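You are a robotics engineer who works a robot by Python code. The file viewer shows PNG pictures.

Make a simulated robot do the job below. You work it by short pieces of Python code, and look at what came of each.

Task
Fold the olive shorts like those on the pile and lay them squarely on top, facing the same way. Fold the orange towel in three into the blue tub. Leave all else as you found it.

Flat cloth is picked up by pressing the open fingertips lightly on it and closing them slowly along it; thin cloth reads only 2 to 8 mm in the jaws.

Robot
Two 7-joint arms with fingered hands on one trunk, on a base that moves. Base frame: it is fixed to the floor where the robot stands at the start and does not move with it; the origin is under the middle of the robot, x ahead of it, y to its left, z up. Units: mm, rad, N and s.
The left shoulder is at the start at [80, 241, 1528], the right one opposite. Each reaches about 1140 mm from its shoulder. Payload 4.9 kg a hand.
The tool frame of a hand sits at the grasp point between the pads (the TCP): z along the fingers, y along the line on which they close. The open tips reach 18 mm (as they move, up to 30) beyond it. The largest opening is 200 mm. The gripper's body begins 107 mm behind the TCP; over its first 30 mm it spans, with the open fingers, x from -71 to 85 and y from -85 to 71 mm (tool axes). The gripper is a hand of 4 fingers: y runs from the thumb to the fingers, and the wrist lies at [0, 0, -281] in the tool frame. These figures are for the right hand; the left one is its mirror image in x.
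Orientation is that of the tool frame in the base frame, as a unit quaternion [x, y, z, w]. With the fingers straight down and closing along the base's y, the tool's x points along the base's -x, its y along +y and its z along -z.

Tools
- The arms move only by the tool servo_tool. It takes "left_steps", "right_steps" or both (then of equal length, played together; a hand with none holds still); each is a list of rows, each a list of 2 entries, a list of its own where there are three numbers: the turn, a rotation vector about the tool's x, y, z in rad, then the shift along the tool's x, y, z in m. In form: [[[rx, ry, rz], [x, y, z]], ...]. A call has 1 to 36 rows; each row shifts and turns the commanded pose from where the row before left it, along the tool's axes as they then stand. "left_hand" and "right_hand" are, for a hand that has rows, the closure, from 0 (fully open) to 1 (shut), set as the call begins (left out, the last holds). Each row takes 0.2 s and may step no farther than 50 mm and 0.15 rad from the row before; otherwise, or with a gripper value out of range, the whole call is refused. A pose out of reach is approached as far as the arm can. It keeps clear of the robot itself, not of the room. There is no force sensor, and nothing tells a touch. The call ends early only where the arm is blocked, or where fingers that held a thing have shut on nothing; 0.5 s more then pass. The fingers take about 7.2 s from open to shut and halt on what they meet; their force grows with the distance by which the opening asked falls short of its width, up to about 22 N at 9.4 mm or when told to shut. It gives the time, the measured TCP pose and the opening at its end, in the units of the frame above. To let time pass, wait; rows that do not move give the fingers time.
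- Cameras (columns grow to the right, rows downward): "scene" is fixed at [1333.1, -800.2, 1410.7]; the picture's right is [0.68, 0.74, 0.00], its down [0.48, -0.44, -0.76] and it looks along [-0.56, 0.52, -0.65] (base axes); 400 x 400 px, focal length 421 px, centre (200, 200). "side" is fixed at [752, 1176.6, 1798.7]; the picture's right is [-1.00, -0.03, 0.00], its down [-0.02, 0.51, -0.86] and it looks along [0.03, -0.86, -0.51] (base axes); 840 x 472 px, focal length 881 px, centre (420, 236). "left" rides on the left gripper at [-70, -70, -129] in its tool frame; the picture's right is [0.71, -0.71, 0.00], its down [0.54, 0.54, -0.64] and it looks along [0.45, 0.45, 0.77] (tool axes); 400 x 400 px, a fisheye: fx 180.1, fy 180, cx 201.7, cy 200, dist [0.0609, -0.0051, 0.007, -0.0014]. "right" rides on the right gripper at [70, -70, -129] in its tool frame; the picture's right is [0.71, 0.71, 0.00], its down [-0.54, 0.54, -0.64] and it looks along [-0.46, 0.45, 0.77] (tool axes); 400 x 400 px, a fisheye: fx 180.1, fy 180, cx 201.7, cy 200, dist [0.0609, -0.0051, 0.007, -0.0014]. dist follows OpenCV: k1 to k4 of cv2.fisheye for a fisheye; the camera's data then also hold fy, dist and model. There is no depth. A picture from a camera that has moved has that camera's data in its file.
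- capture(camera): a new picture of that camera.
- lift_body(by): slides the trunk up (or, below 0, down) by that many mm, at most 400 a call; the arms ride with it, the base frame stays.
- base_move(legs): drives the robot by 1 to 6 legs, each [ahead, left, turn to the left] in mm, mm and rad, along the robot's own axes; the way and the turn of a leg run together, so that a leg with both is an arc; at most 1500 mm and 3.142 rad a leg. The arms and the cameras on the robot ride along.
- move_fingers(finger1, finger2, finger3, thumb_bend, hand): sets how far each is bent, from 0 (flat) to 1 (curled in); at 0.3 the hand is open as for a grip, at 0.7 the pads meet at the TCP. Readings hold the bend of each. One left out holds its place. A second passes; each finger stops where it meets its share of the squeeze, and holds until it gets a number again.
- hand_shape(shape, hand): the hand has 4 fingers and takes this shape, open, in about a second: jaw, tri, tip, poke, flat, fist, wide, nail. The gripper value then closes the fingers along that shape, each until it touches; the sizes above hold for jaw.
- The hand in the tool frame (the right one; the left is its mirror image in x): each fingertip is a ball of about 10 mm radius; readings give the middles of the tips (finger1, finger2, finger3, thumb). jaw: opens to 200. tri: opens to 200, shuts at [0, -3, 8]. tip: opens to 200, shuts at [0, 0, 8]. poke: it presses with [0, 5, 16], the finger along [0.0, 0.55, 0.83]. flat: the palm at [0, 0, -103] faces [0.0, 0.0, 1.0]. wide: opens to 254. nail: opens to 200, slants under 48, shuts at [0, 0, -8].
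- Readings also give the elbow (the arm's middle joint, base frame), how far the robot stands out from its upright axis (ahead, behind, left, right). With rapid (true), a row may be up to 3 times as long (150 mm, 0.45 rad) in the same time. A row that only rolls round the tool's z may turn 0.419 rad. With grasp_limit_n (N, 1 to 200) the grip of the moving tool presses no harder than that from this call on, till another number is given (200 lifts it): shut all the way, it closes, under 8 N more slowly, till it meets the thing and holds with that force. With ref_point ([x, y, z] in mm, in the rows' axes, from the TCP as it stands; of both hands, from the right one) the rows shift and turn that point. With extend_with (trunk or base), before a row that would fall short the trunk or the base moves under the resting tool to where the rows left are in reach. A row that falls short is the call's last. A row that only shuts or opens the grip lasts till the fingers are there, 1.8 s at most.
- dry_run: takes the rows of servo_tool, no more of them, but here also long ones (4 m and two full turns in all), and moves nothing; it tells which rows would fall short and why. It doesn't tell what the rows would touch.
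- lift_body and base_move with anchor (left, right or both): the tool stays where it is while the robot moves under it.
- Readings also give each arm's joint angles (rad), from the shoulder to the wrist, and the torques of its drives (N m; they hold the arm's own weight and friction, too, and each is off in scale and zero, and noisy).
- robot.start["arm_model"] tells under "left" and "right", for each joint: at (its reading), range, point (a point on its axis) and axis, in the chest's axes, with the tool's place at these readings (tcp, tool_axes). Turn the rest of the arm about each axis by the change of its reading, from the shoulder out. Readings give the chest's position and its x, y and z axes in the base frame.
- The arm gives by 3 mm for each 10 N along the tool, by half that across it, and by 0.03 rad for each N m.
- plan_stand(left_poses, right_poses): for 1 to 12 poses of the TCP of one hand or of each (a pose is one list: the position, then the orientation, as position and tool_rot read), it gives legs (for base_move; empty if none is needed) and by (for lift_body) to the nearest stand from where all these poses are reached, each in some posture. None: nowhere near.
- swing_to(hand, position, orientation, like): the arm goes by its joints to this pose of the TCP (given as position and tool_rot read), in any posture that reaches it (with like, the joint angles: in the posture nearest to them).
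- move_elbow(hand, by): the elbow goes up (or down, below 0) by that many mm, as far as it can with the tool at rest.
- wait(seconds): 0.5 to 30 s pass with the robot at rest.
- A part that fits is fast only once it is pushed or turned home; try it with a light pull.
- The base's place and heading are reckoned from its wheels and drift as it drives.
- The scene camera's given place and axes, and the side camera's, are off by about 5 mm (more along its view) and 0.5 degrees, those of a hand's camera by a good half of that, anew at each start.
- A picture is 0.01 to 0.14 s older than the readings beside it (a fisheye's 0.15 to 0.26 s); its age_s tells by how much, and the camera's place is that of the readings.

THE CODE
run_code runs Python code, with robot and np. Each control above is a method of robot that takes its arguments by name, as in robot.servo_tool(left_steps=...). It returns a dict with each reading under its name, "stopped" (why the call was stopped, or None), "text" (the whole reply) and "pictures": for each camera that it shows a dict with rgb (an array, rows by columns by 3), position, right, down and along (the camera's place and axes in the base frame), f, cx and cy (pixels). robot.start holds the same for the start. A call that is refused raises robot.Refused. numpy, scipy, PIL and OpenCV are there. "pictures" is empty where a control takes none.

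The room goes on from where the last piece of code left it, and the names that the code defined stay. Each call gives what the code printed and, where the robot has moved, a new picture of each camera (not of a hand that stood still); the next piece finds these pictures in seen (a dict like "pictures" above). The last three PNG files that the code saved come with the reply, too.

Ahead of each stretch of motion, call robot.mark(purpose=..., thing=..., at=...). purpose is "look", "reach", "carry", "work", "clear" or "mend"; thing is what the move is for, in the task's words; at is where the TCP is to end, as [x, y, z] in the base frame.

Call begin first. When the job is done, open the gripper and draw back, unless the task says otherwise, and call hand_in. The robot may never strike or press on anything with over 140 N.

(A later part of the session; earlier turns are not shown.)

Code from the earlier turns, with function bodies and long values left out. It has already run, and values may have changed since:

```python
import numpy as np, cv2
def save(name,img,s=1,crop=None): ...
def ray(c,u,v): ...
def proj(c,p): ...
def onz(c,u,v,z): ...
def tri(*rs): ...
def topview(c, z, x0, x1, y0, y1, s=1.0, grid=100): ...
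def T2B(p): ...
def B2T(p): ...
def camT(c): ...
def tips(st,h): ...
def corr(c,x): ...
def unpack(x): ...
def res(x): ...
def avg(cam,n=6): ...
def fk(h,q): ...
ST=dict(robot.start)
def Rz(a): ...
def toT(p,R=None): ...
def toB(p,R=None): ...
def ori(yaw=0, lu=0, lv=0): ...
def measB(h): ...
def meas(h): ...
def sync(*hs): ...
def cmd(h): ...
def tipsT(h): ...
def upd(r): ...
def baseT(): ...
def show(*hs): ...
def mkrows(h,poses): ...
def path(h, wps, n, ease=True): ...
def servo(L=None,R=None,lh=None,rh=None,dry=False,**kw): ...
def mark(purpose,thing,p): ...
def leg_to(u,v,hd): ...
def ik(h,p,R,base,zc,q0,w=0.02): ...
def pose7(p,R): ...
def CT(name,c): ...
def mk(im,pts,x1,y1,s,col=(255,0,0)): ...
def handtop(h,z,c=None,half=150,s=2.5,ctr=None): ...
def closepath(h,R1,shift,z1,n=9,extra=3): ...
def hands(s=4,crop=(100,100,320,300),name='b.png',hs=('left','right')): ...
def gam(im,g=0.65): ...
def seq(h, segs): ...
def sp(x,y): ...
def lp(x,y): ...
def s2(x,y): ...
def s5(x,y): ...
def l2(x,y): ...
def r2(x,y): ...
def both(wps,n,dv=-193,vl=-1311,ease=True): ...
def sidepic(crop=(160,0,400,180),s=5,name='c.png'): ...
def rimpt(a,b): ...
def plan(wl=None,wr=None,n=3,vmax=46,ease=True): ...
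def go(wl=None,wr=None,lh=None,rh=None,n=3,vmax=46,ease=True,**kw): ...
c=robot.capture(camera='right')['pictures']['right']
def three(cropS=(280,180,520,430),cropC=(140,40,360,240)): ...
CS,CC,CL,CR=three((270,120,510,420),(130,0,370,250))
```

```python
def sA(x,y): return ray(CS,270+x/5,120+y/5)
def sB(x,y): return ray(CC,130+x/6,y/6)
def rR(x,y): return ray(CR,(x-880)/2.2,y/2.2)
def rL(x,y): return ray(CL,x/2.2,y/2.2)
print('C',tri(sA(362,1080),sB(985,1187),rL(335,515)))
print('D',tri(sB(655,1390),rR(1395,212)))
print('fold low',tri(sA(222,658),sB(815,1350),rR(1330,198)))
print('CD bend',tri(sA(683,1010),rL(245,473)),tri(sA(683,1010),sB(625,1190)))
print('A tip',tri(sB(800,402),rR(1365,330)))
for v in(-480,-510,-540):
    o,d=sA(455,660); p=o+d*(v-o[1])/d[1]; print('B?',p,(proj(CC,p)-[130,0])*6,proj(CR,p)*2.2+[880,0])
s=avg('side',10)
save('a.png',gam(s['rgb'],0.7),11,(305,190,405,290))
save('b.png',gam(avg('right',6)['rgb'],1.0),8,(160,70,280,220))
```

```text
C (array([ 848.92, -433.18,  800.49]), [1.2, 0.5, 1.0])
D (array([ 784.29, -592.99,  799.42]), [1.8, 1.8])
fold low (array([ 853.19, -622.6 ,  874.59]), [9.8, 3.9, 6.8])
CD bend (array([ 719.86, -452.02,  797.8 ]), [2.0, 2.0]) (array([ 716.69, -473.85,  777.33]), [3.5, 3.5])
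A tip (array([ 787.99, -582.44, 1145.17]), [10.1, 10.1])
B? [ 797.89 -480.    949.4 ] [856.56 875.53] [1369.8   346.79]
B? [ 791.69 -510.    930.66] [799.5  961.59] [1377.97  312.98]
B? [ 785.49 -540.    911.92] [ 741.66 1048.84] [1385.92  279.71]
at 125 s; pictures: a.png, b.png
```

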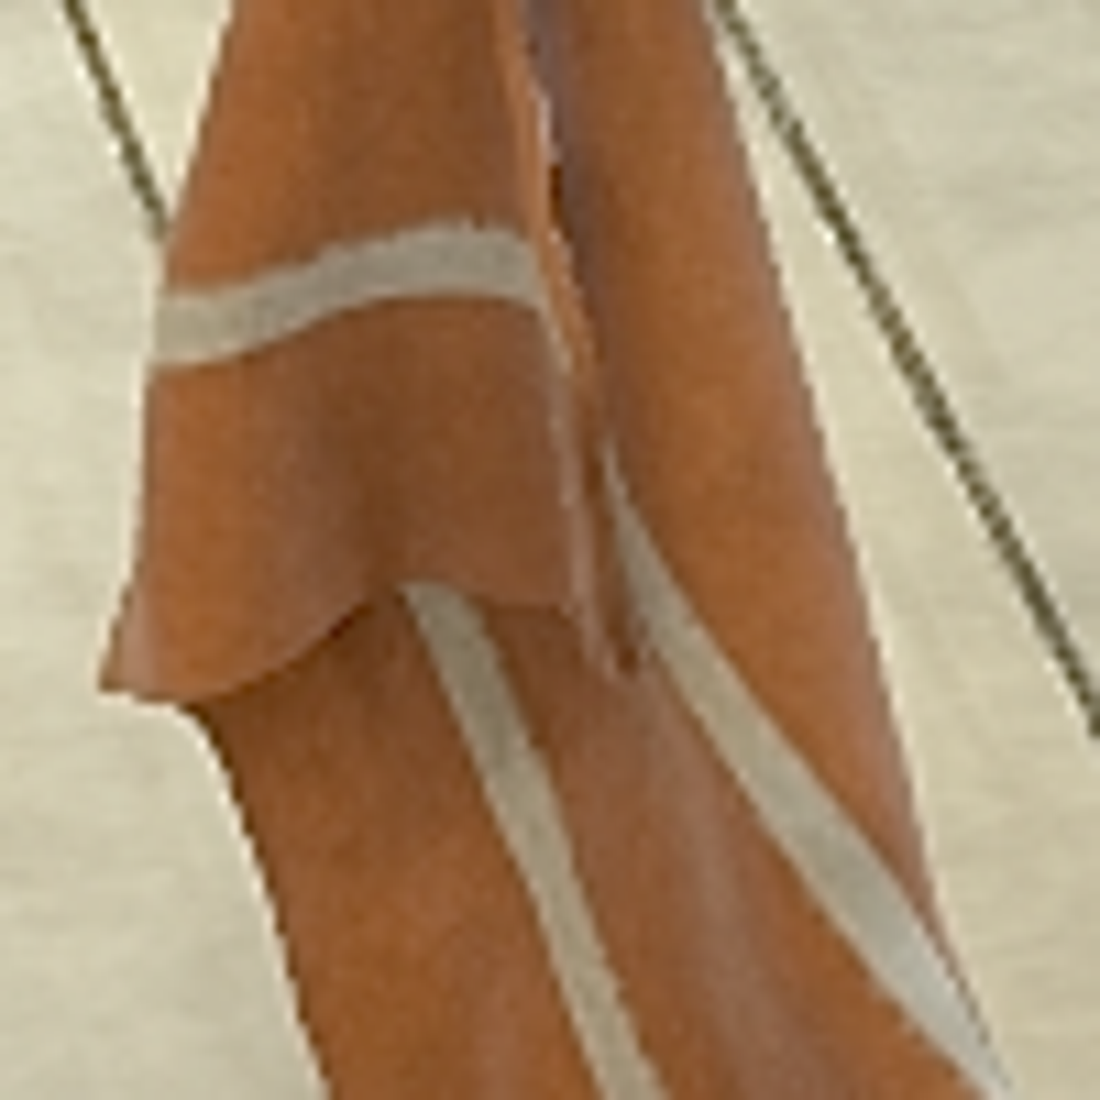

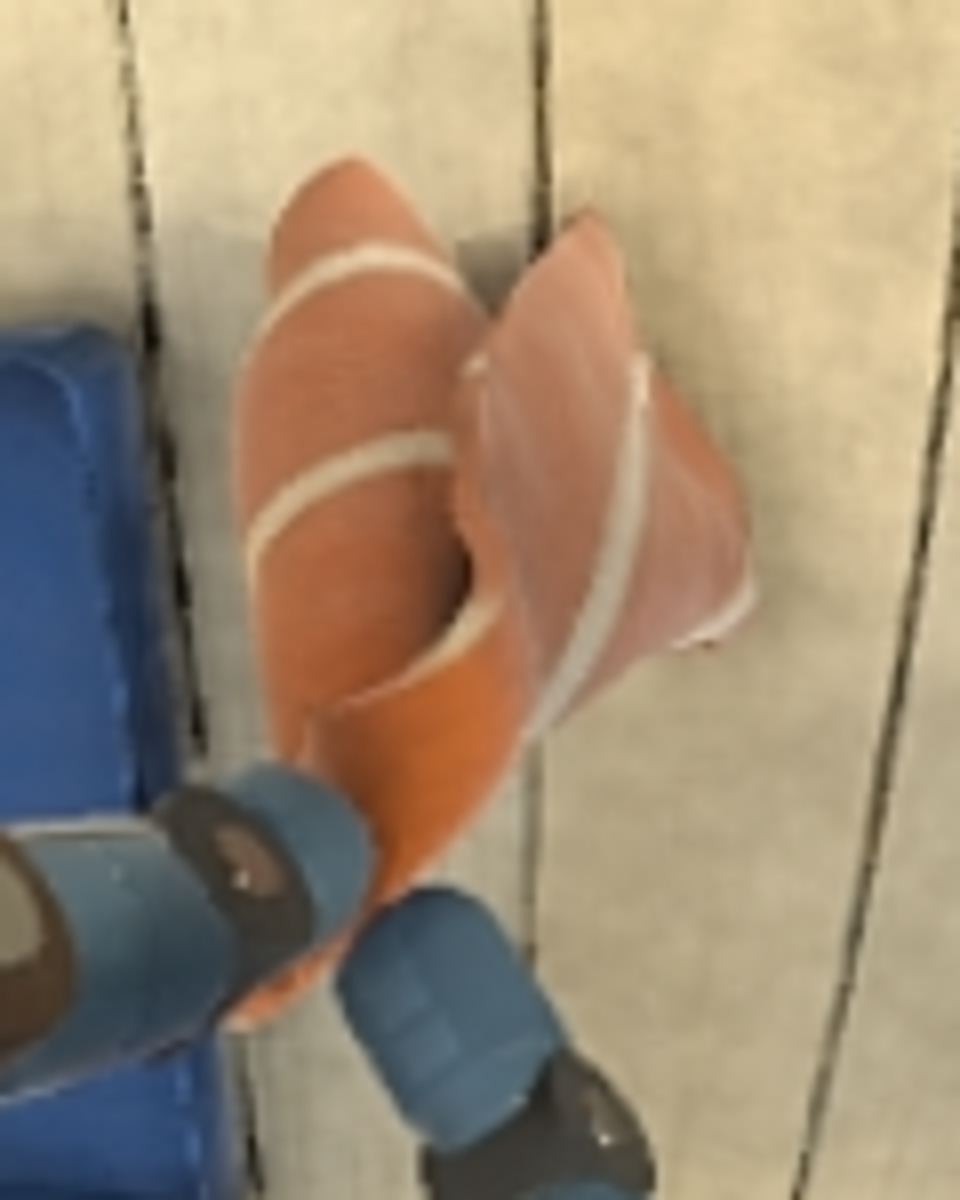

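```python
b=baseT(); b[2]=np.degrees(b[2]); qL=np.array(ST['left_joint angles']); qR=np.array(ST['right_joint angles'])
for yaw in(90,270):
    q=qL.copy()
    for t in np.linspace(0.2,1,5):
        q,e,el=ik('left',np.array([735,-110,1000])*(1-t)+t*np.array([790,-380,1080]),ori(180+(yaw-180)*t,0,85*t),b,1408,q)
    print(yaw,q,e,el, ik('left',(790,-520,1080),ori(yaw,0,85),b,1408,q), ik('left',(700,-170,1200),ori(yaw,0,0),b,1408,q))
print(ik('right',(790,-570,1325),ori(42,-25),b,1408,qR))
L,R=plan([((775,-250,1060),ori(135,0,45)),((790,-380,1085),ori(90,0,85))],[((790,-570,1325),ori(42,-20,0))],12)
print(len(L)); d=servo(L,R,dry=True)
```

```text
90 [ 1.23  0.67 -1.62  1.85  2.04 -1.05 -2.86] 1.5046547817468188e-05 [ 426.49   93.65 1055.71] (array([ 0.94,  0.64, -1.58,  1.84,  1.9 , -0.82, -2.76]), np.float64(8.365049910201742e-06), array([ 487.81,   38.74, 1050.27])) (array([ 1.06,  1.67, -1.43,  2.34,  1.75, -1.61, -1.85]), np.float64(3.0039654758203173e-05), array([ 547.74,  215.35, 1459.29]))
270 [ 1.19  0.89 -1.78  1.85  2.3  -0.85  0.11] 5.249170755032888e-06 [ 460.6   151.33 1121.2 ] (array([ 0.9 ,  0.88, -1.75,  1.84,  2.21, -0.59,  0.2 ]), np.float64(8.598826300912948e-06), array([ 536.72,   88.05, 1115.8 ])) (array([ 1.08,  1.99, -1.59,  2.34,  1.87, -1.28,  1.21]), np.float64(3.547802577419417e-05), array([ 523.35,  189.58, 1588.7 ]))
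(array([ 0.99,  1.84, -1.24,  2.32,  1.57, -1.54, -0.92]), np.float64(3.7589555825961206e-06), array([ 561.37, -968.32, 1541.98]))
19
every row is in reach
left fingertips at the last pose, as now bent (base frame): [[863.0, -111.0, 941.0], [833.0, -155.0, 1085.0], [870.0, -135.0, 1232.0], [912.0, -130.0, 1085.0]]
right fingertips at the last pose, as now bent (base frame): [[877.0, -412.0, 1290.0], [921.0, -309.0, 1314.0], [986.0, -210.0, 1353.0], [938.0, -318.0, 1319.0]]
at 125 s; pictures: scene, side
```

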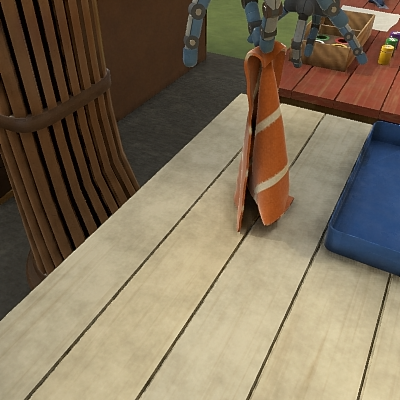

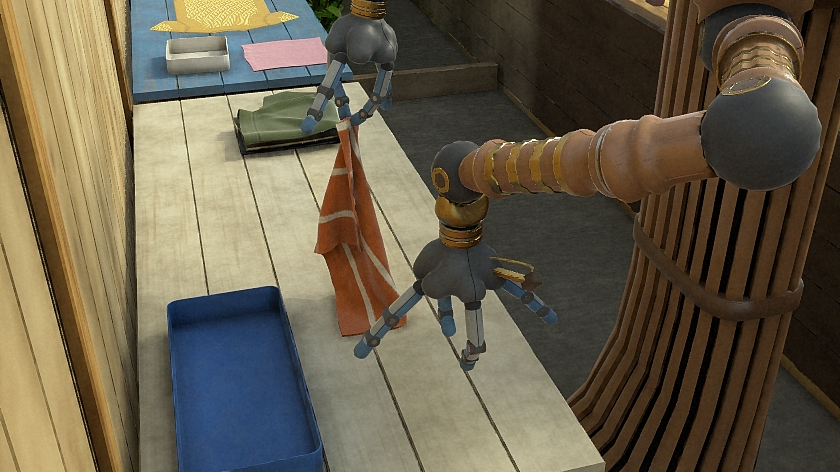

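```python
mark('reach','orange towel',(790,-400,1085))
r=go([((775,-250,1060),ori(225,0,45)),((790,-400,1085),ori(270,0,85))],[((790,-570,1325),ori(42,-20,0))],n=12); show()
CS,CC,CL,CR=three((270,40,510,340),(130,0,370,250))
```

```text
left T [ 789.66 -400.   1085.9 ] err [-0.34  0.    0.9 ] rot err 0.005 open 63.6 q [1.162, 0.942, -1.808, 1.89, 2.34, -0.77, 0.096] elbow [ 475.04  154.33 1138.  ]
   tips(tool) [-0.2, 41.8, 7.3] [0.0, -40.5, 7.6] tipsT [ 831.48 -407.16 1085.44] [ 749.18 -407.69 1085.2 ] tq [0.95, 22.28, 13.04, 8.39, 1.38, 0.05, 0.24]
right T [ 789.29 -568.76 1325.2 ] err [-0.71  1.24  0.2 ] rot err 0.001 open 0.0 q [0.965, 1.861, -1.23, 2.278, 1.663, -1.559, -0.935] elbow [ 570.76 -964.59 1549.  ]
   tips(tool) [1.1, 12.8, 9.9] [0.0, -8.1, 8.7] tipsT [ 783.86 -559.97 1312.7 ] [ 797.36 -574.76 1318.87] tq [0.97, 22.15, 8.31, -3.49, -0.71, 0.39, -0.22]
t 129.4 base [ 213.86 -396.05] -0.03 deg chest z 1408.3
at 130 s; pictures: scene, right, left, side, a.png, b.png, c.png
```

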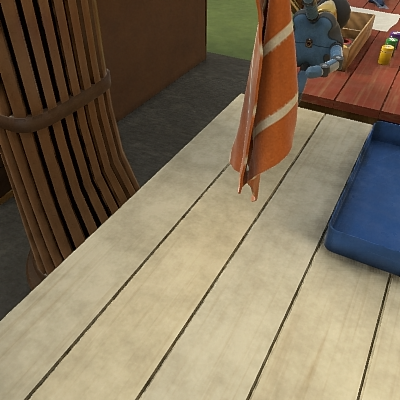

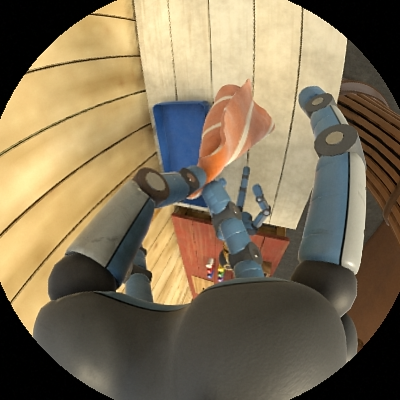

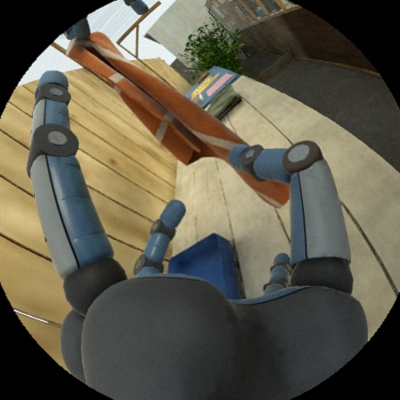

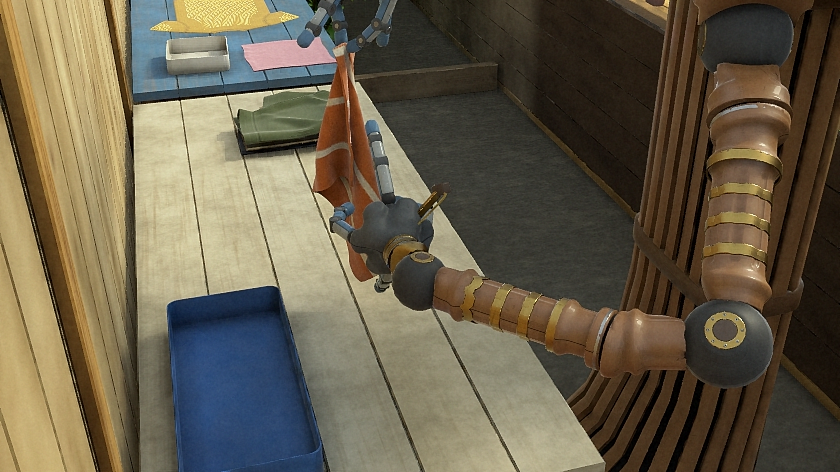

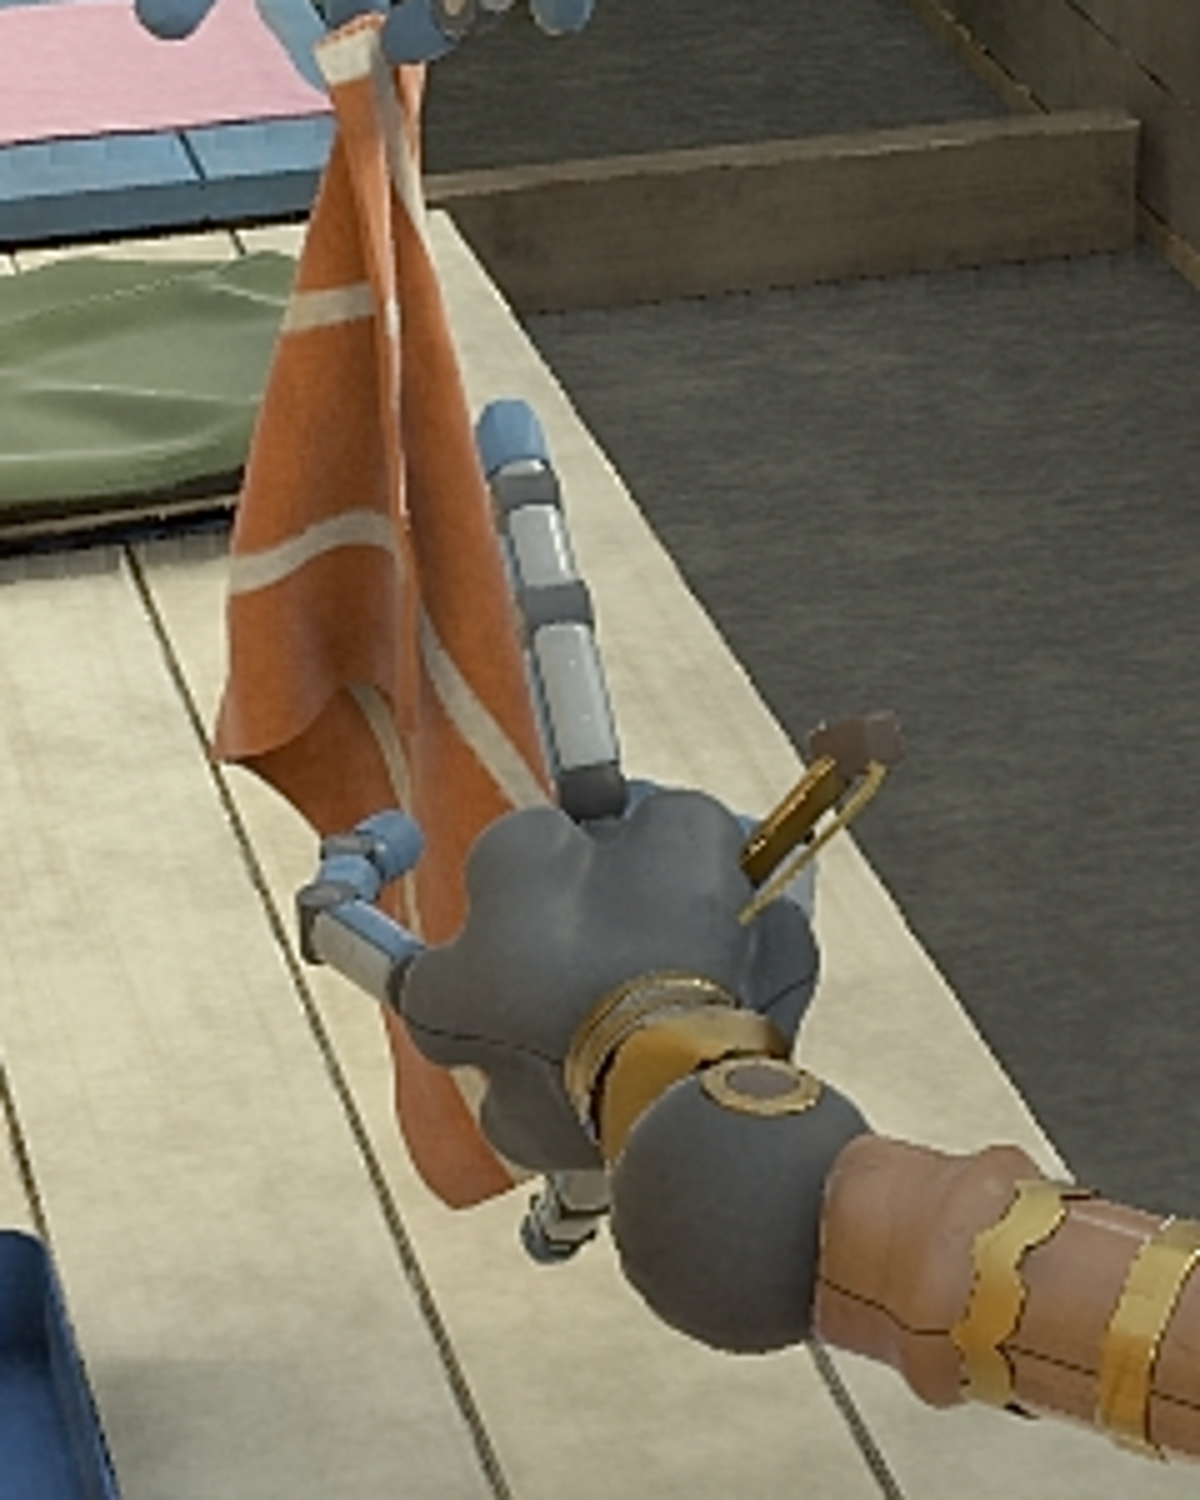

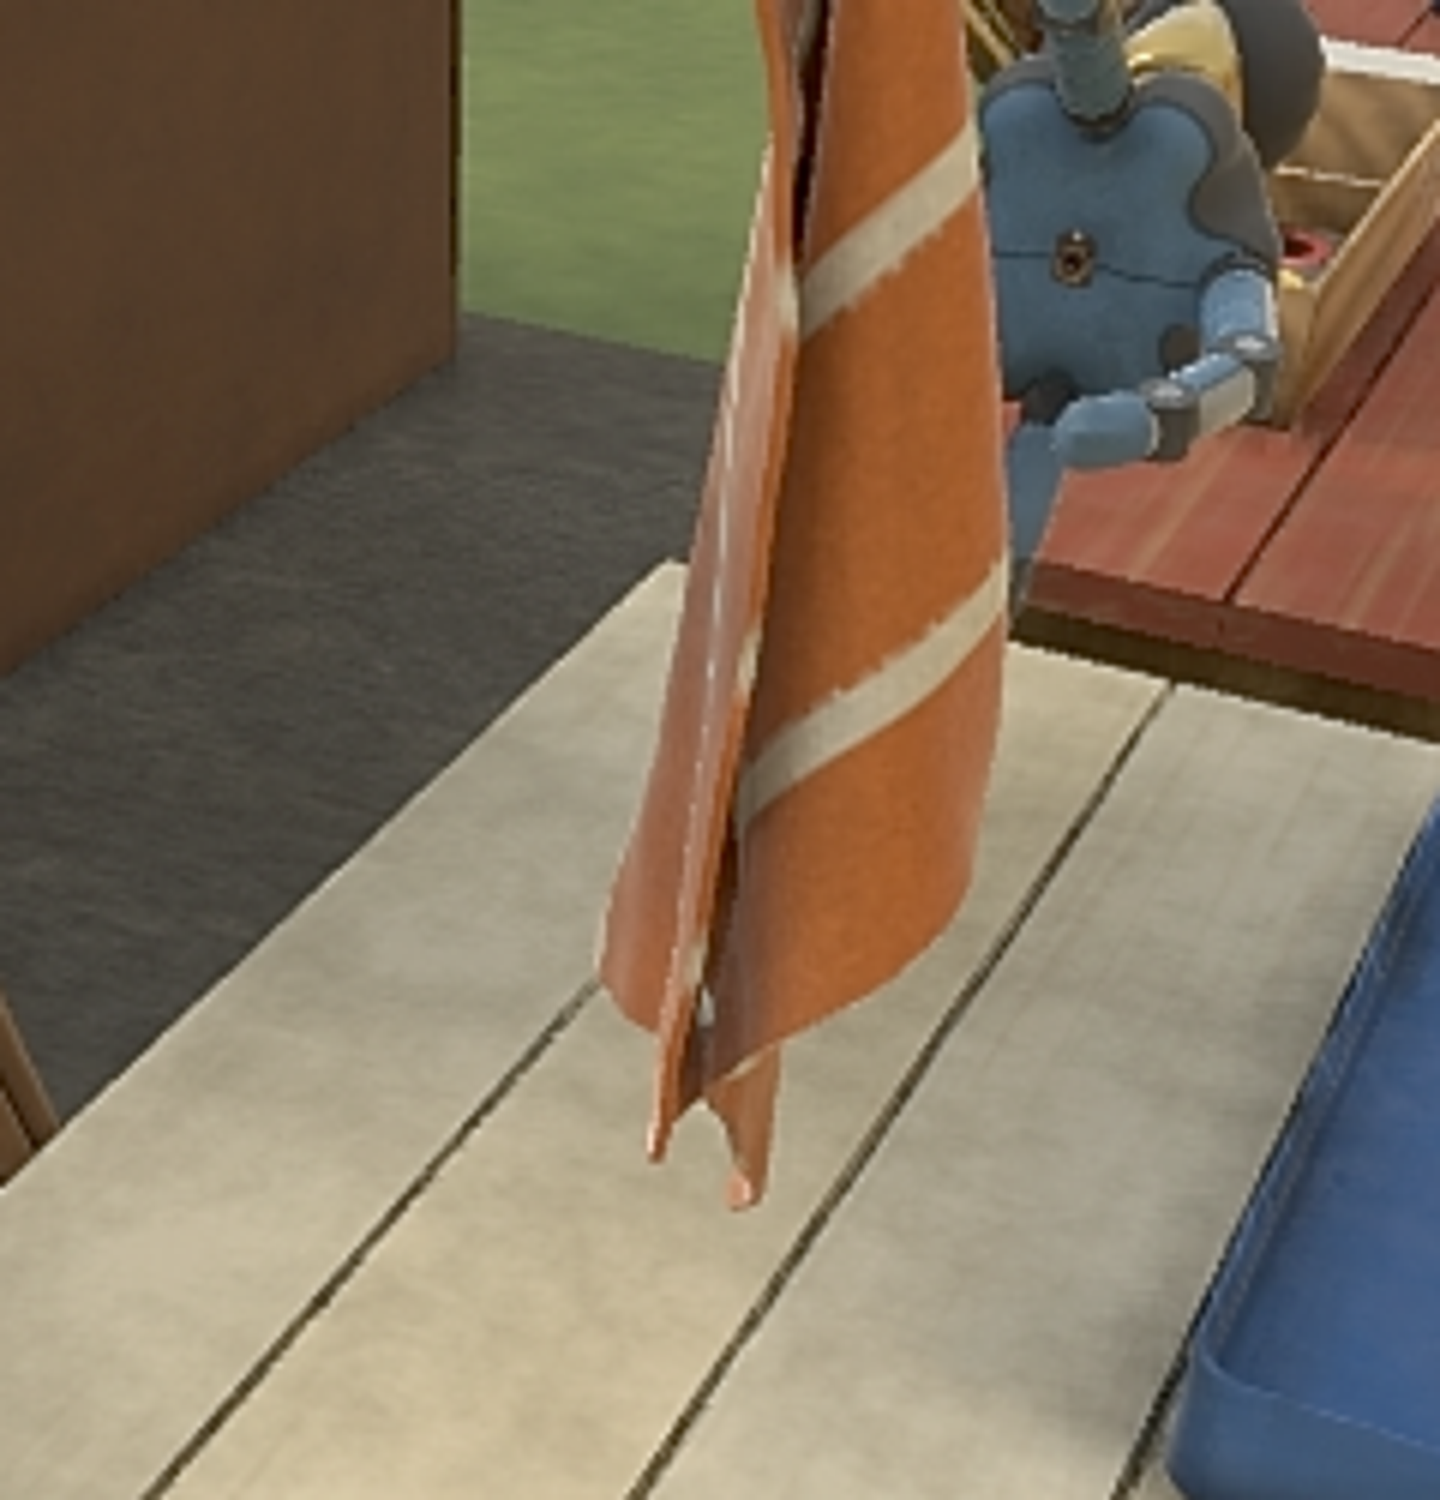

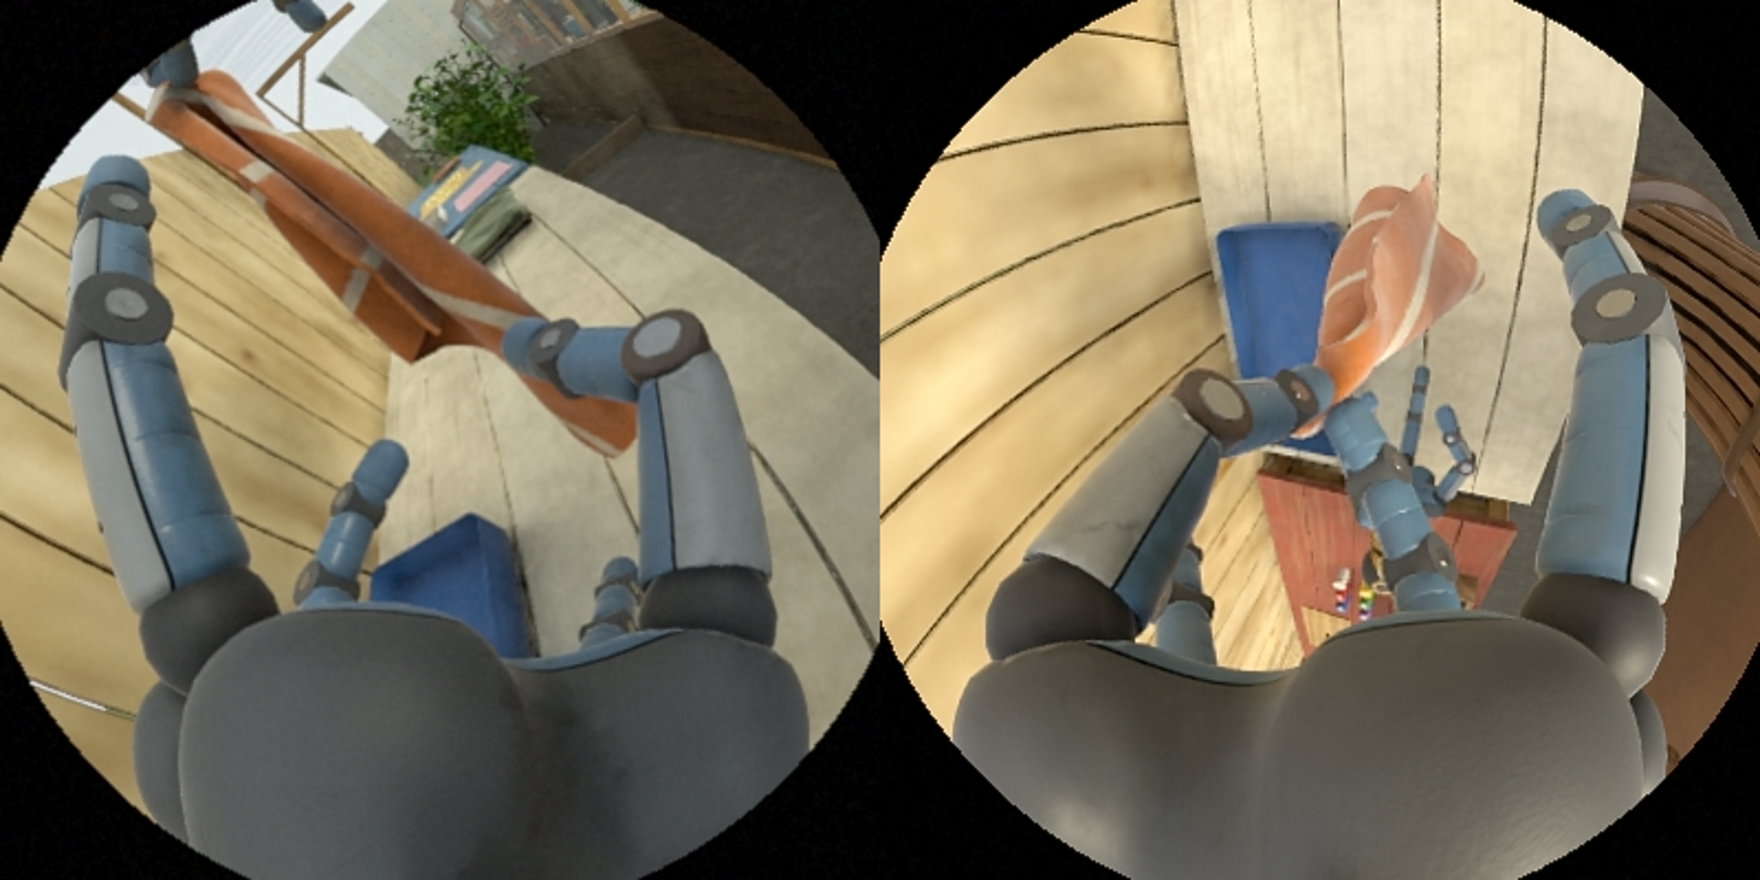

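```python
l=avg('left',8); s=avg('side',8); CL=CT('left',l); CS=CT('side',s)
save('a.png',gam(l['rgb'],0.6),11,(120,85,240,185))
save('b.png',gam(s['rgb'],0.65),14,(310,130,390,210))
```

```text
at 130 s; pictures: a.png, b.png
```

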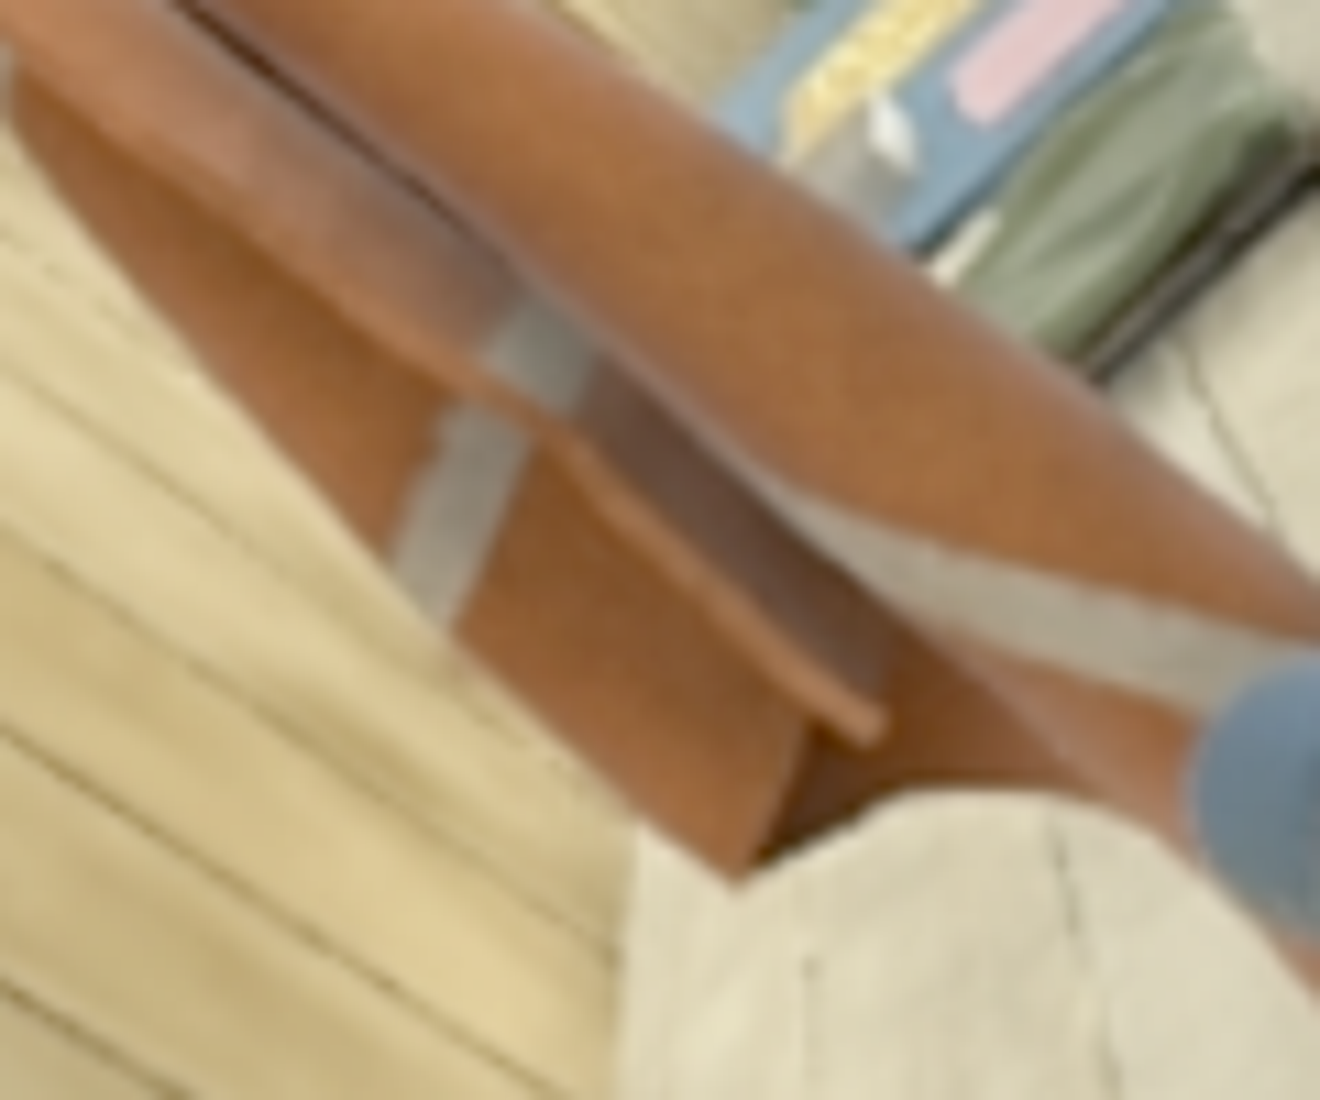

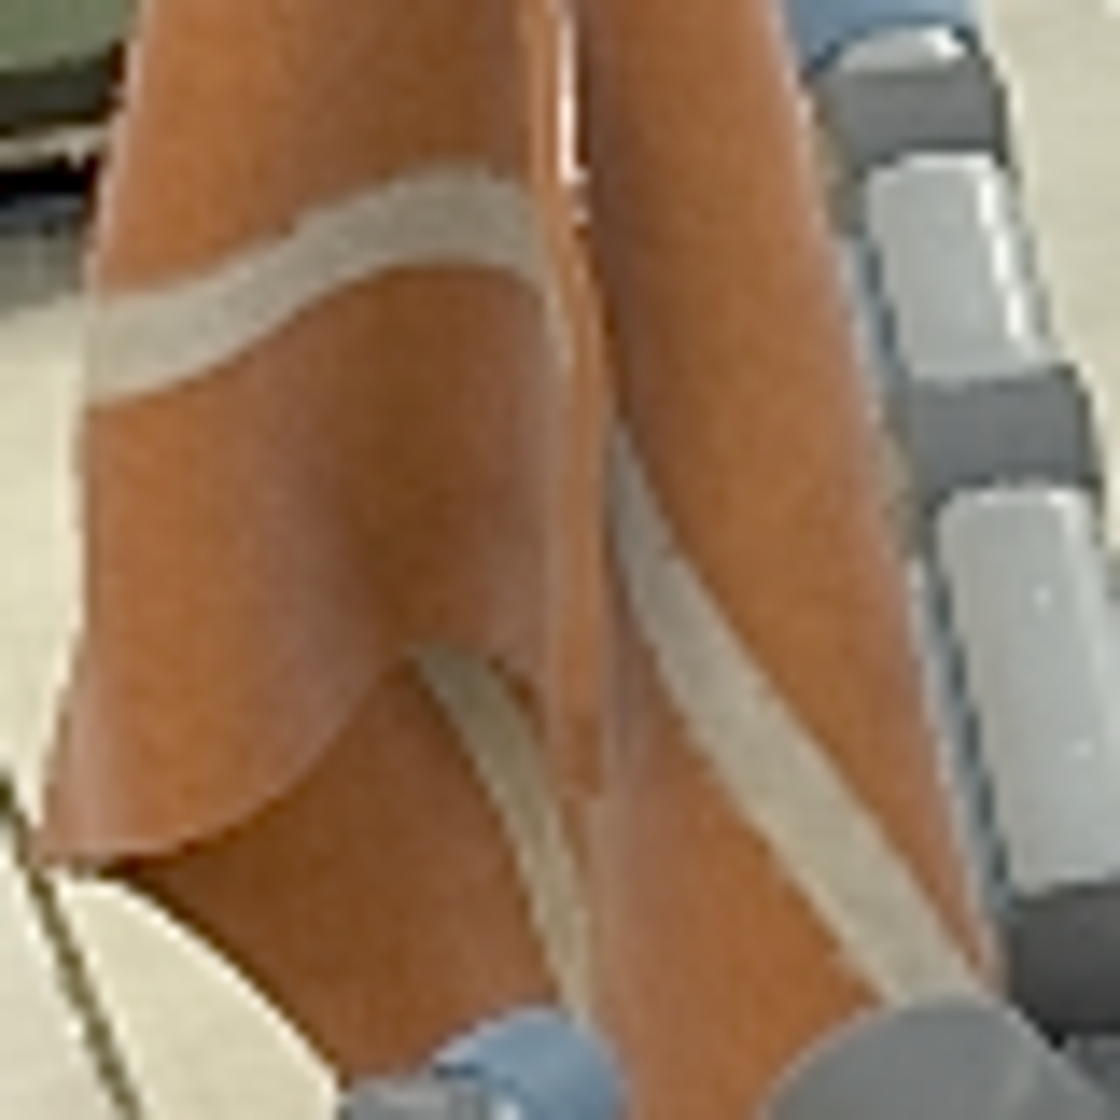

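```python
def la(x,y): return ray(CL,120+x/11,85+y/11)
def sb(x,y): return ray(CS,310+x/14,130+y/14)
print('B',tri(la(875,730),sb(585,800)))
print('edge at s3',tri(la(510,400),sb(578,390)),tri(la(510,400),sb(578,330)))
print('fold',tri(la(738,882),sb(45,858)))
print('s2 on body',tri(la(1190,660),sb(940,980)),tri(la(800,510),sb(620,450)))
print('edge at s2',tri(ray(CL,252/2.2,178/2.2),ray(CS,270+392/5,40+318/5)))
print('edge at s1',tri(ray(CL,152/2.2,105/2.2),ray(CS,270+338/5,40+62/5)))
print('C',tri(ray(CC,130+742/6,1208/6),ray(CS,270+455/5,40+1208/5)))
print('D',tri(ray(CC,130+655/6,1160/6),ray(CR,(1428-880)/2.2,175/2.2)))
```

```text
B (array([ 803.16, -515.28, 1068.13]), [1.5, 1.5])
edge at s3 (array([ 800.85, -510.16, 1131.57]), [4.9, 4.9]) (array([ 800.87, -516.54, 1133.56]), [1.5, 1.5])
fold (array([ 863.84, -578.87, 1037.09]), [2.2, 2.2])
s2 on body (array([ 762.61, -492.2 , 1052.55]), [5.6, 5.6]) (array([ 792.45, -545.14, 1095.21]), [5.4, 5.4])
edge at s2 (array([ 801.71, -524.72, 1222.8 ]), [0.2, 0.2])
edge at s1 (array([ 809.81, -544.44, 1310.19]), [3.3, 3.3])
C (array([ 789.53, -538.5 ,  844.73]), [1.8, 1.8])
D (array([ 798.24, -641.61,  942.11]), [0.6, 0.6])
at 130 s; pictures: none, as the robot has not moved
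```

```python
RB=Rz(np.radians(-8))@ori(270,0,91)
mark('reach','orange towel',(808,-529,1090))
r=go([((812,-488,1090),RB)],None,0.8,None,n=7); show('left')
l=avg('left',3); CL=CT('left',l)
im=cv2.resize(gam(l['rgb'][90:270,110:290],0.6),None,fx=6,fy=6,interpolation=cv2.INTER_CUBIC)
for p in[(803,-515,1068),(801,-516,1133),(800,-537,1090)]:
    q=(proj(CL,np.array(p,float))-[110,90])*6; cv2.circle(im,(int(q[0]),int(q[1])),5,(0,255,0),1)
save('a.png',im)
```

```text
left T [ 811.87 -487.37 1090.2 ] err [-0.13  0.63  0.2 ] rot err 0.004 open 38.8 q [0.874, 0.853, -1.649, 1.674, 2.433, -0.883, -0.005] elbow [ 543.78   73.64 1113.  ]
   tips(tool) [-0.1, 30.0, 9.1] [-0.9, -29.7, 9.0] tipsT [ 840.32 -500.55 1090.42] [ 781.21 -492.14 1091.22] tq [0.93, 23.42, 13.01, 8.54, 1.66, -0.18, 0.21]
t 132.4 base [ 213.86 -396.05] -0.03 deg chest z 1408.8
at 132 s; pictures: scene, left, side, a.png
```

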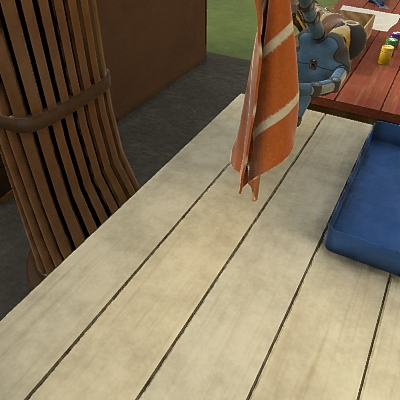

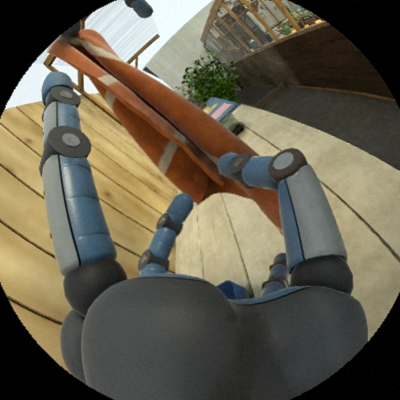

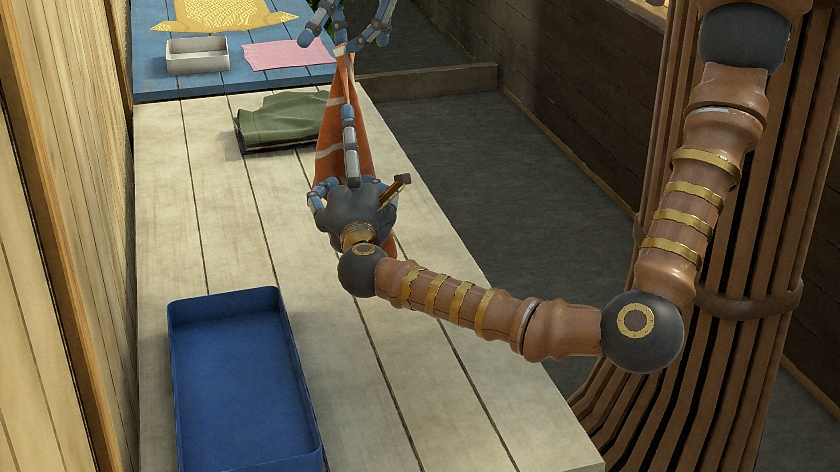

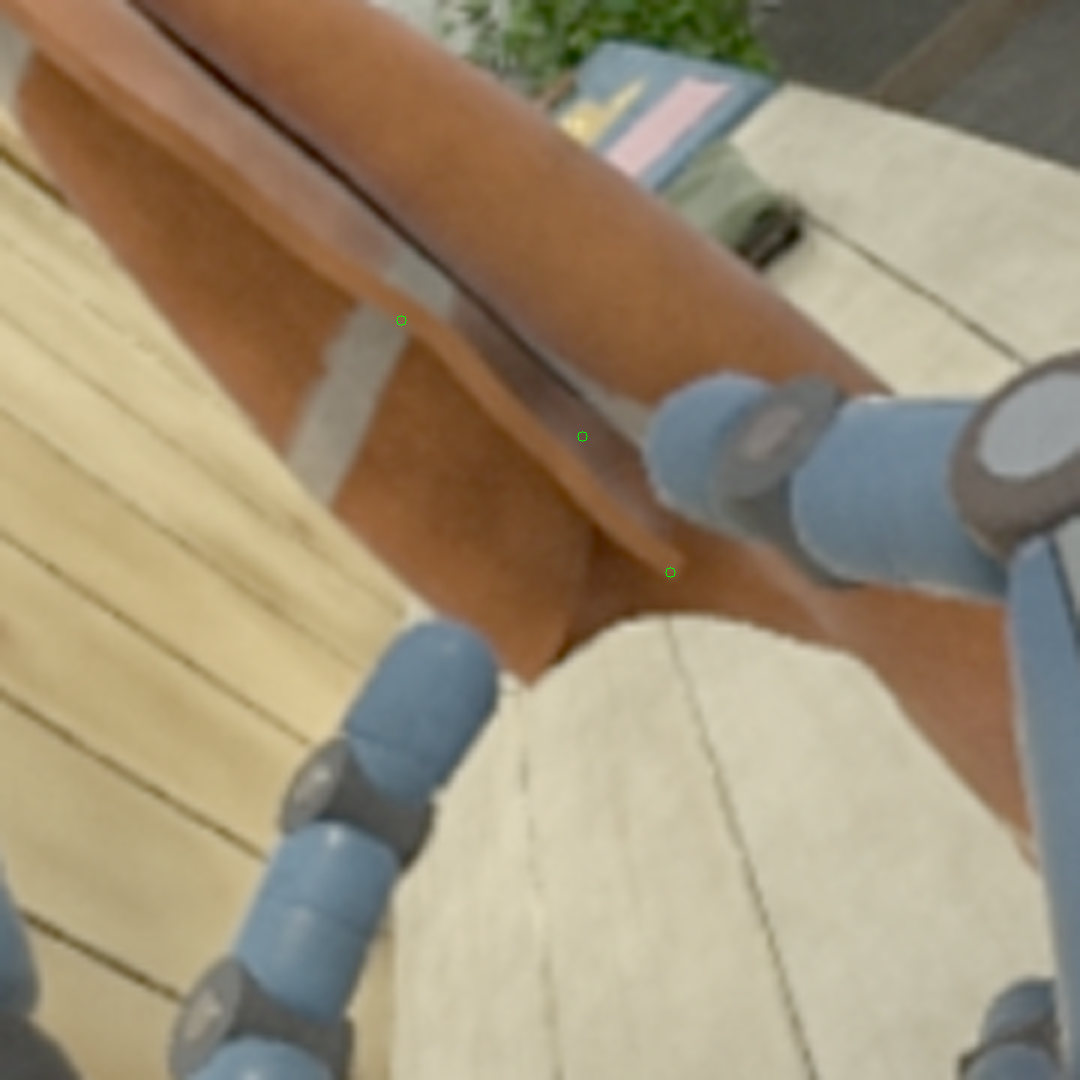

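```python
mark('reach','orange towel',(801,-530,1090))
L=seq('left',[((806,-510,1090),RB,1),((803,-530,1090),RB,2),((801,-530,1090),RB,6)])
r=servo(L,None,1,None); show('left')
l=avg('left',2); save('a.png',gam(l['rgb'][60:270,80:290],0.6),5)
```

```text
left T [ 801.39 -529.48 1090.2 ] err [0.39 0.52 0.2 ] rot err 0.003 open 0.0 q [0.808, 0.841, -1.649, 1.688, 2.409, -0.806, 0.009] elbow [ 555.42   54.19 1108.  ]
   tips(tool) [1.1, 9.2, 11.8] [-0.1, -9.3, 12.1] tipsT [ 808.88 -542.44 1089.27] [ 790.52 -540.19 1090.48] tq [1.07, 23.83, 12.57, 9.35, 1.42, -0.03, 0.27]
t 134.7 base [ 213.86 -396.05] -0.03 deg chest z 1408.8
at 136 s; pictures: scene, left, side, a.png
```

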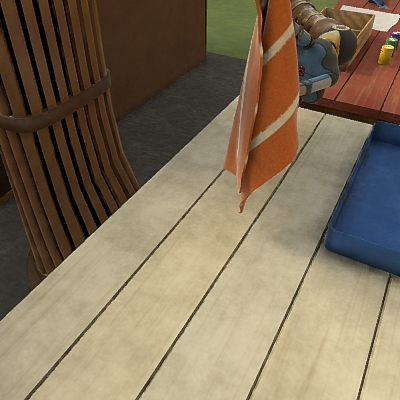

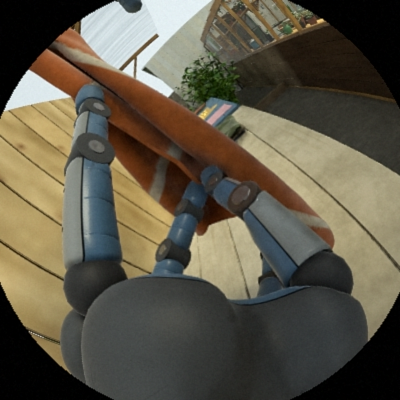

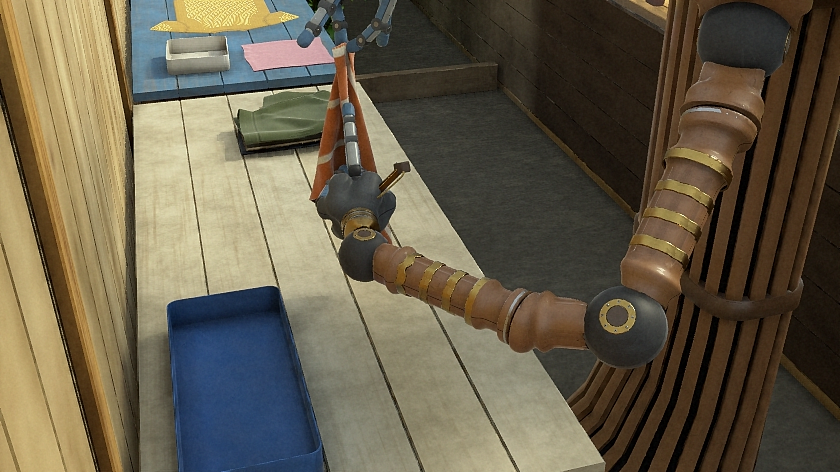

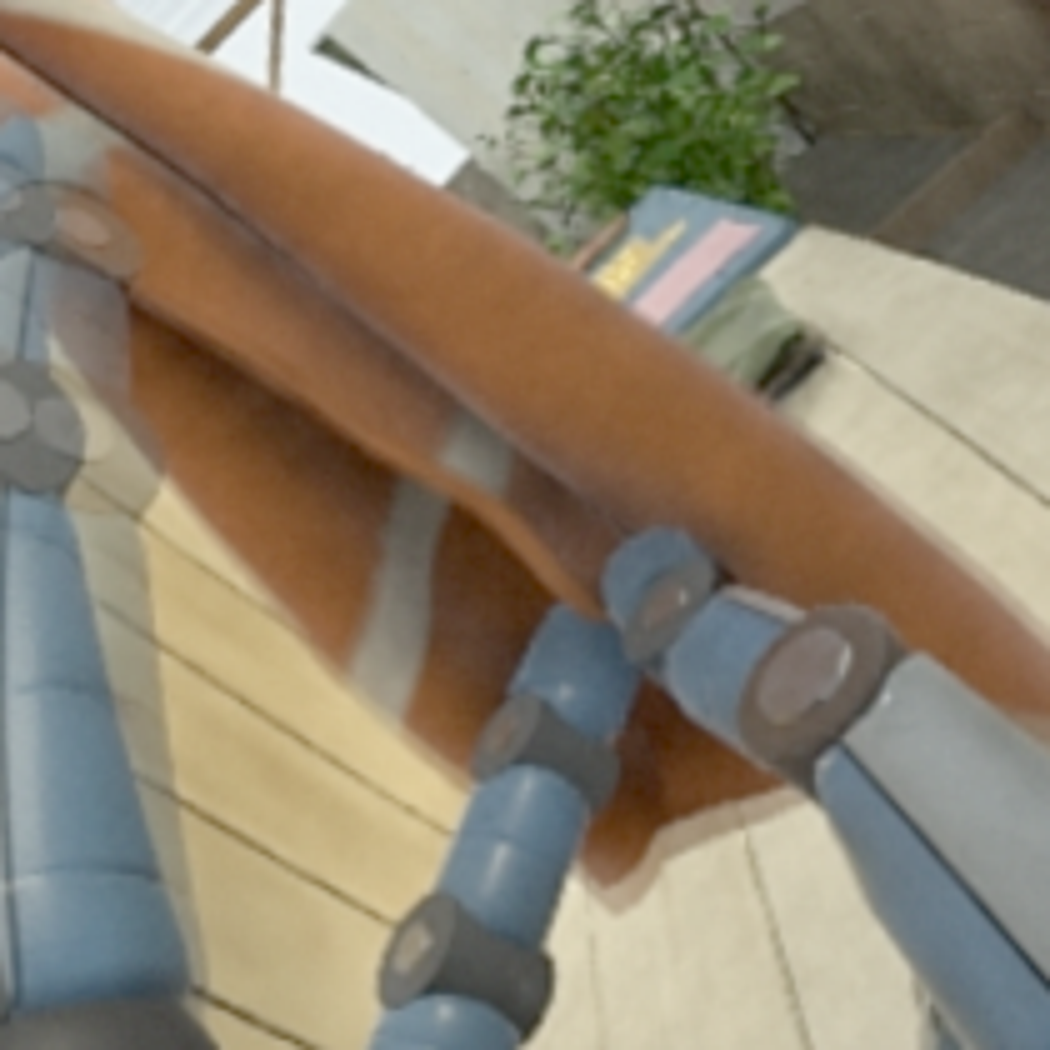

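```python
l=avg('left',5); CL=CT('left',l)
im=cv2.resize(gam(l['rgb'][130:250,140:260],0.55),None,fx=9,fy=9,interpolation=cv2.INTER_CUBIC)
p,R=meas('left')
for zz in(-10,0,10,20):
    q=(proj(CL,p+R@np.array([0,0,zz]))-[140,130])*9; cv2.circle(im,(int(q[0]),int(q[1])),5,(0,255,0),1); cv2.putText(im,str(zz),(int(q[0])+6,int(q[1])),0,0.5,(0,255,0))
save('a.png',im)
rr=avg('right',3); save('b.png',rr['rgb'],6,(160,70,290,220))
```

```text
at 138 s; pictures: a.png, b.png
```

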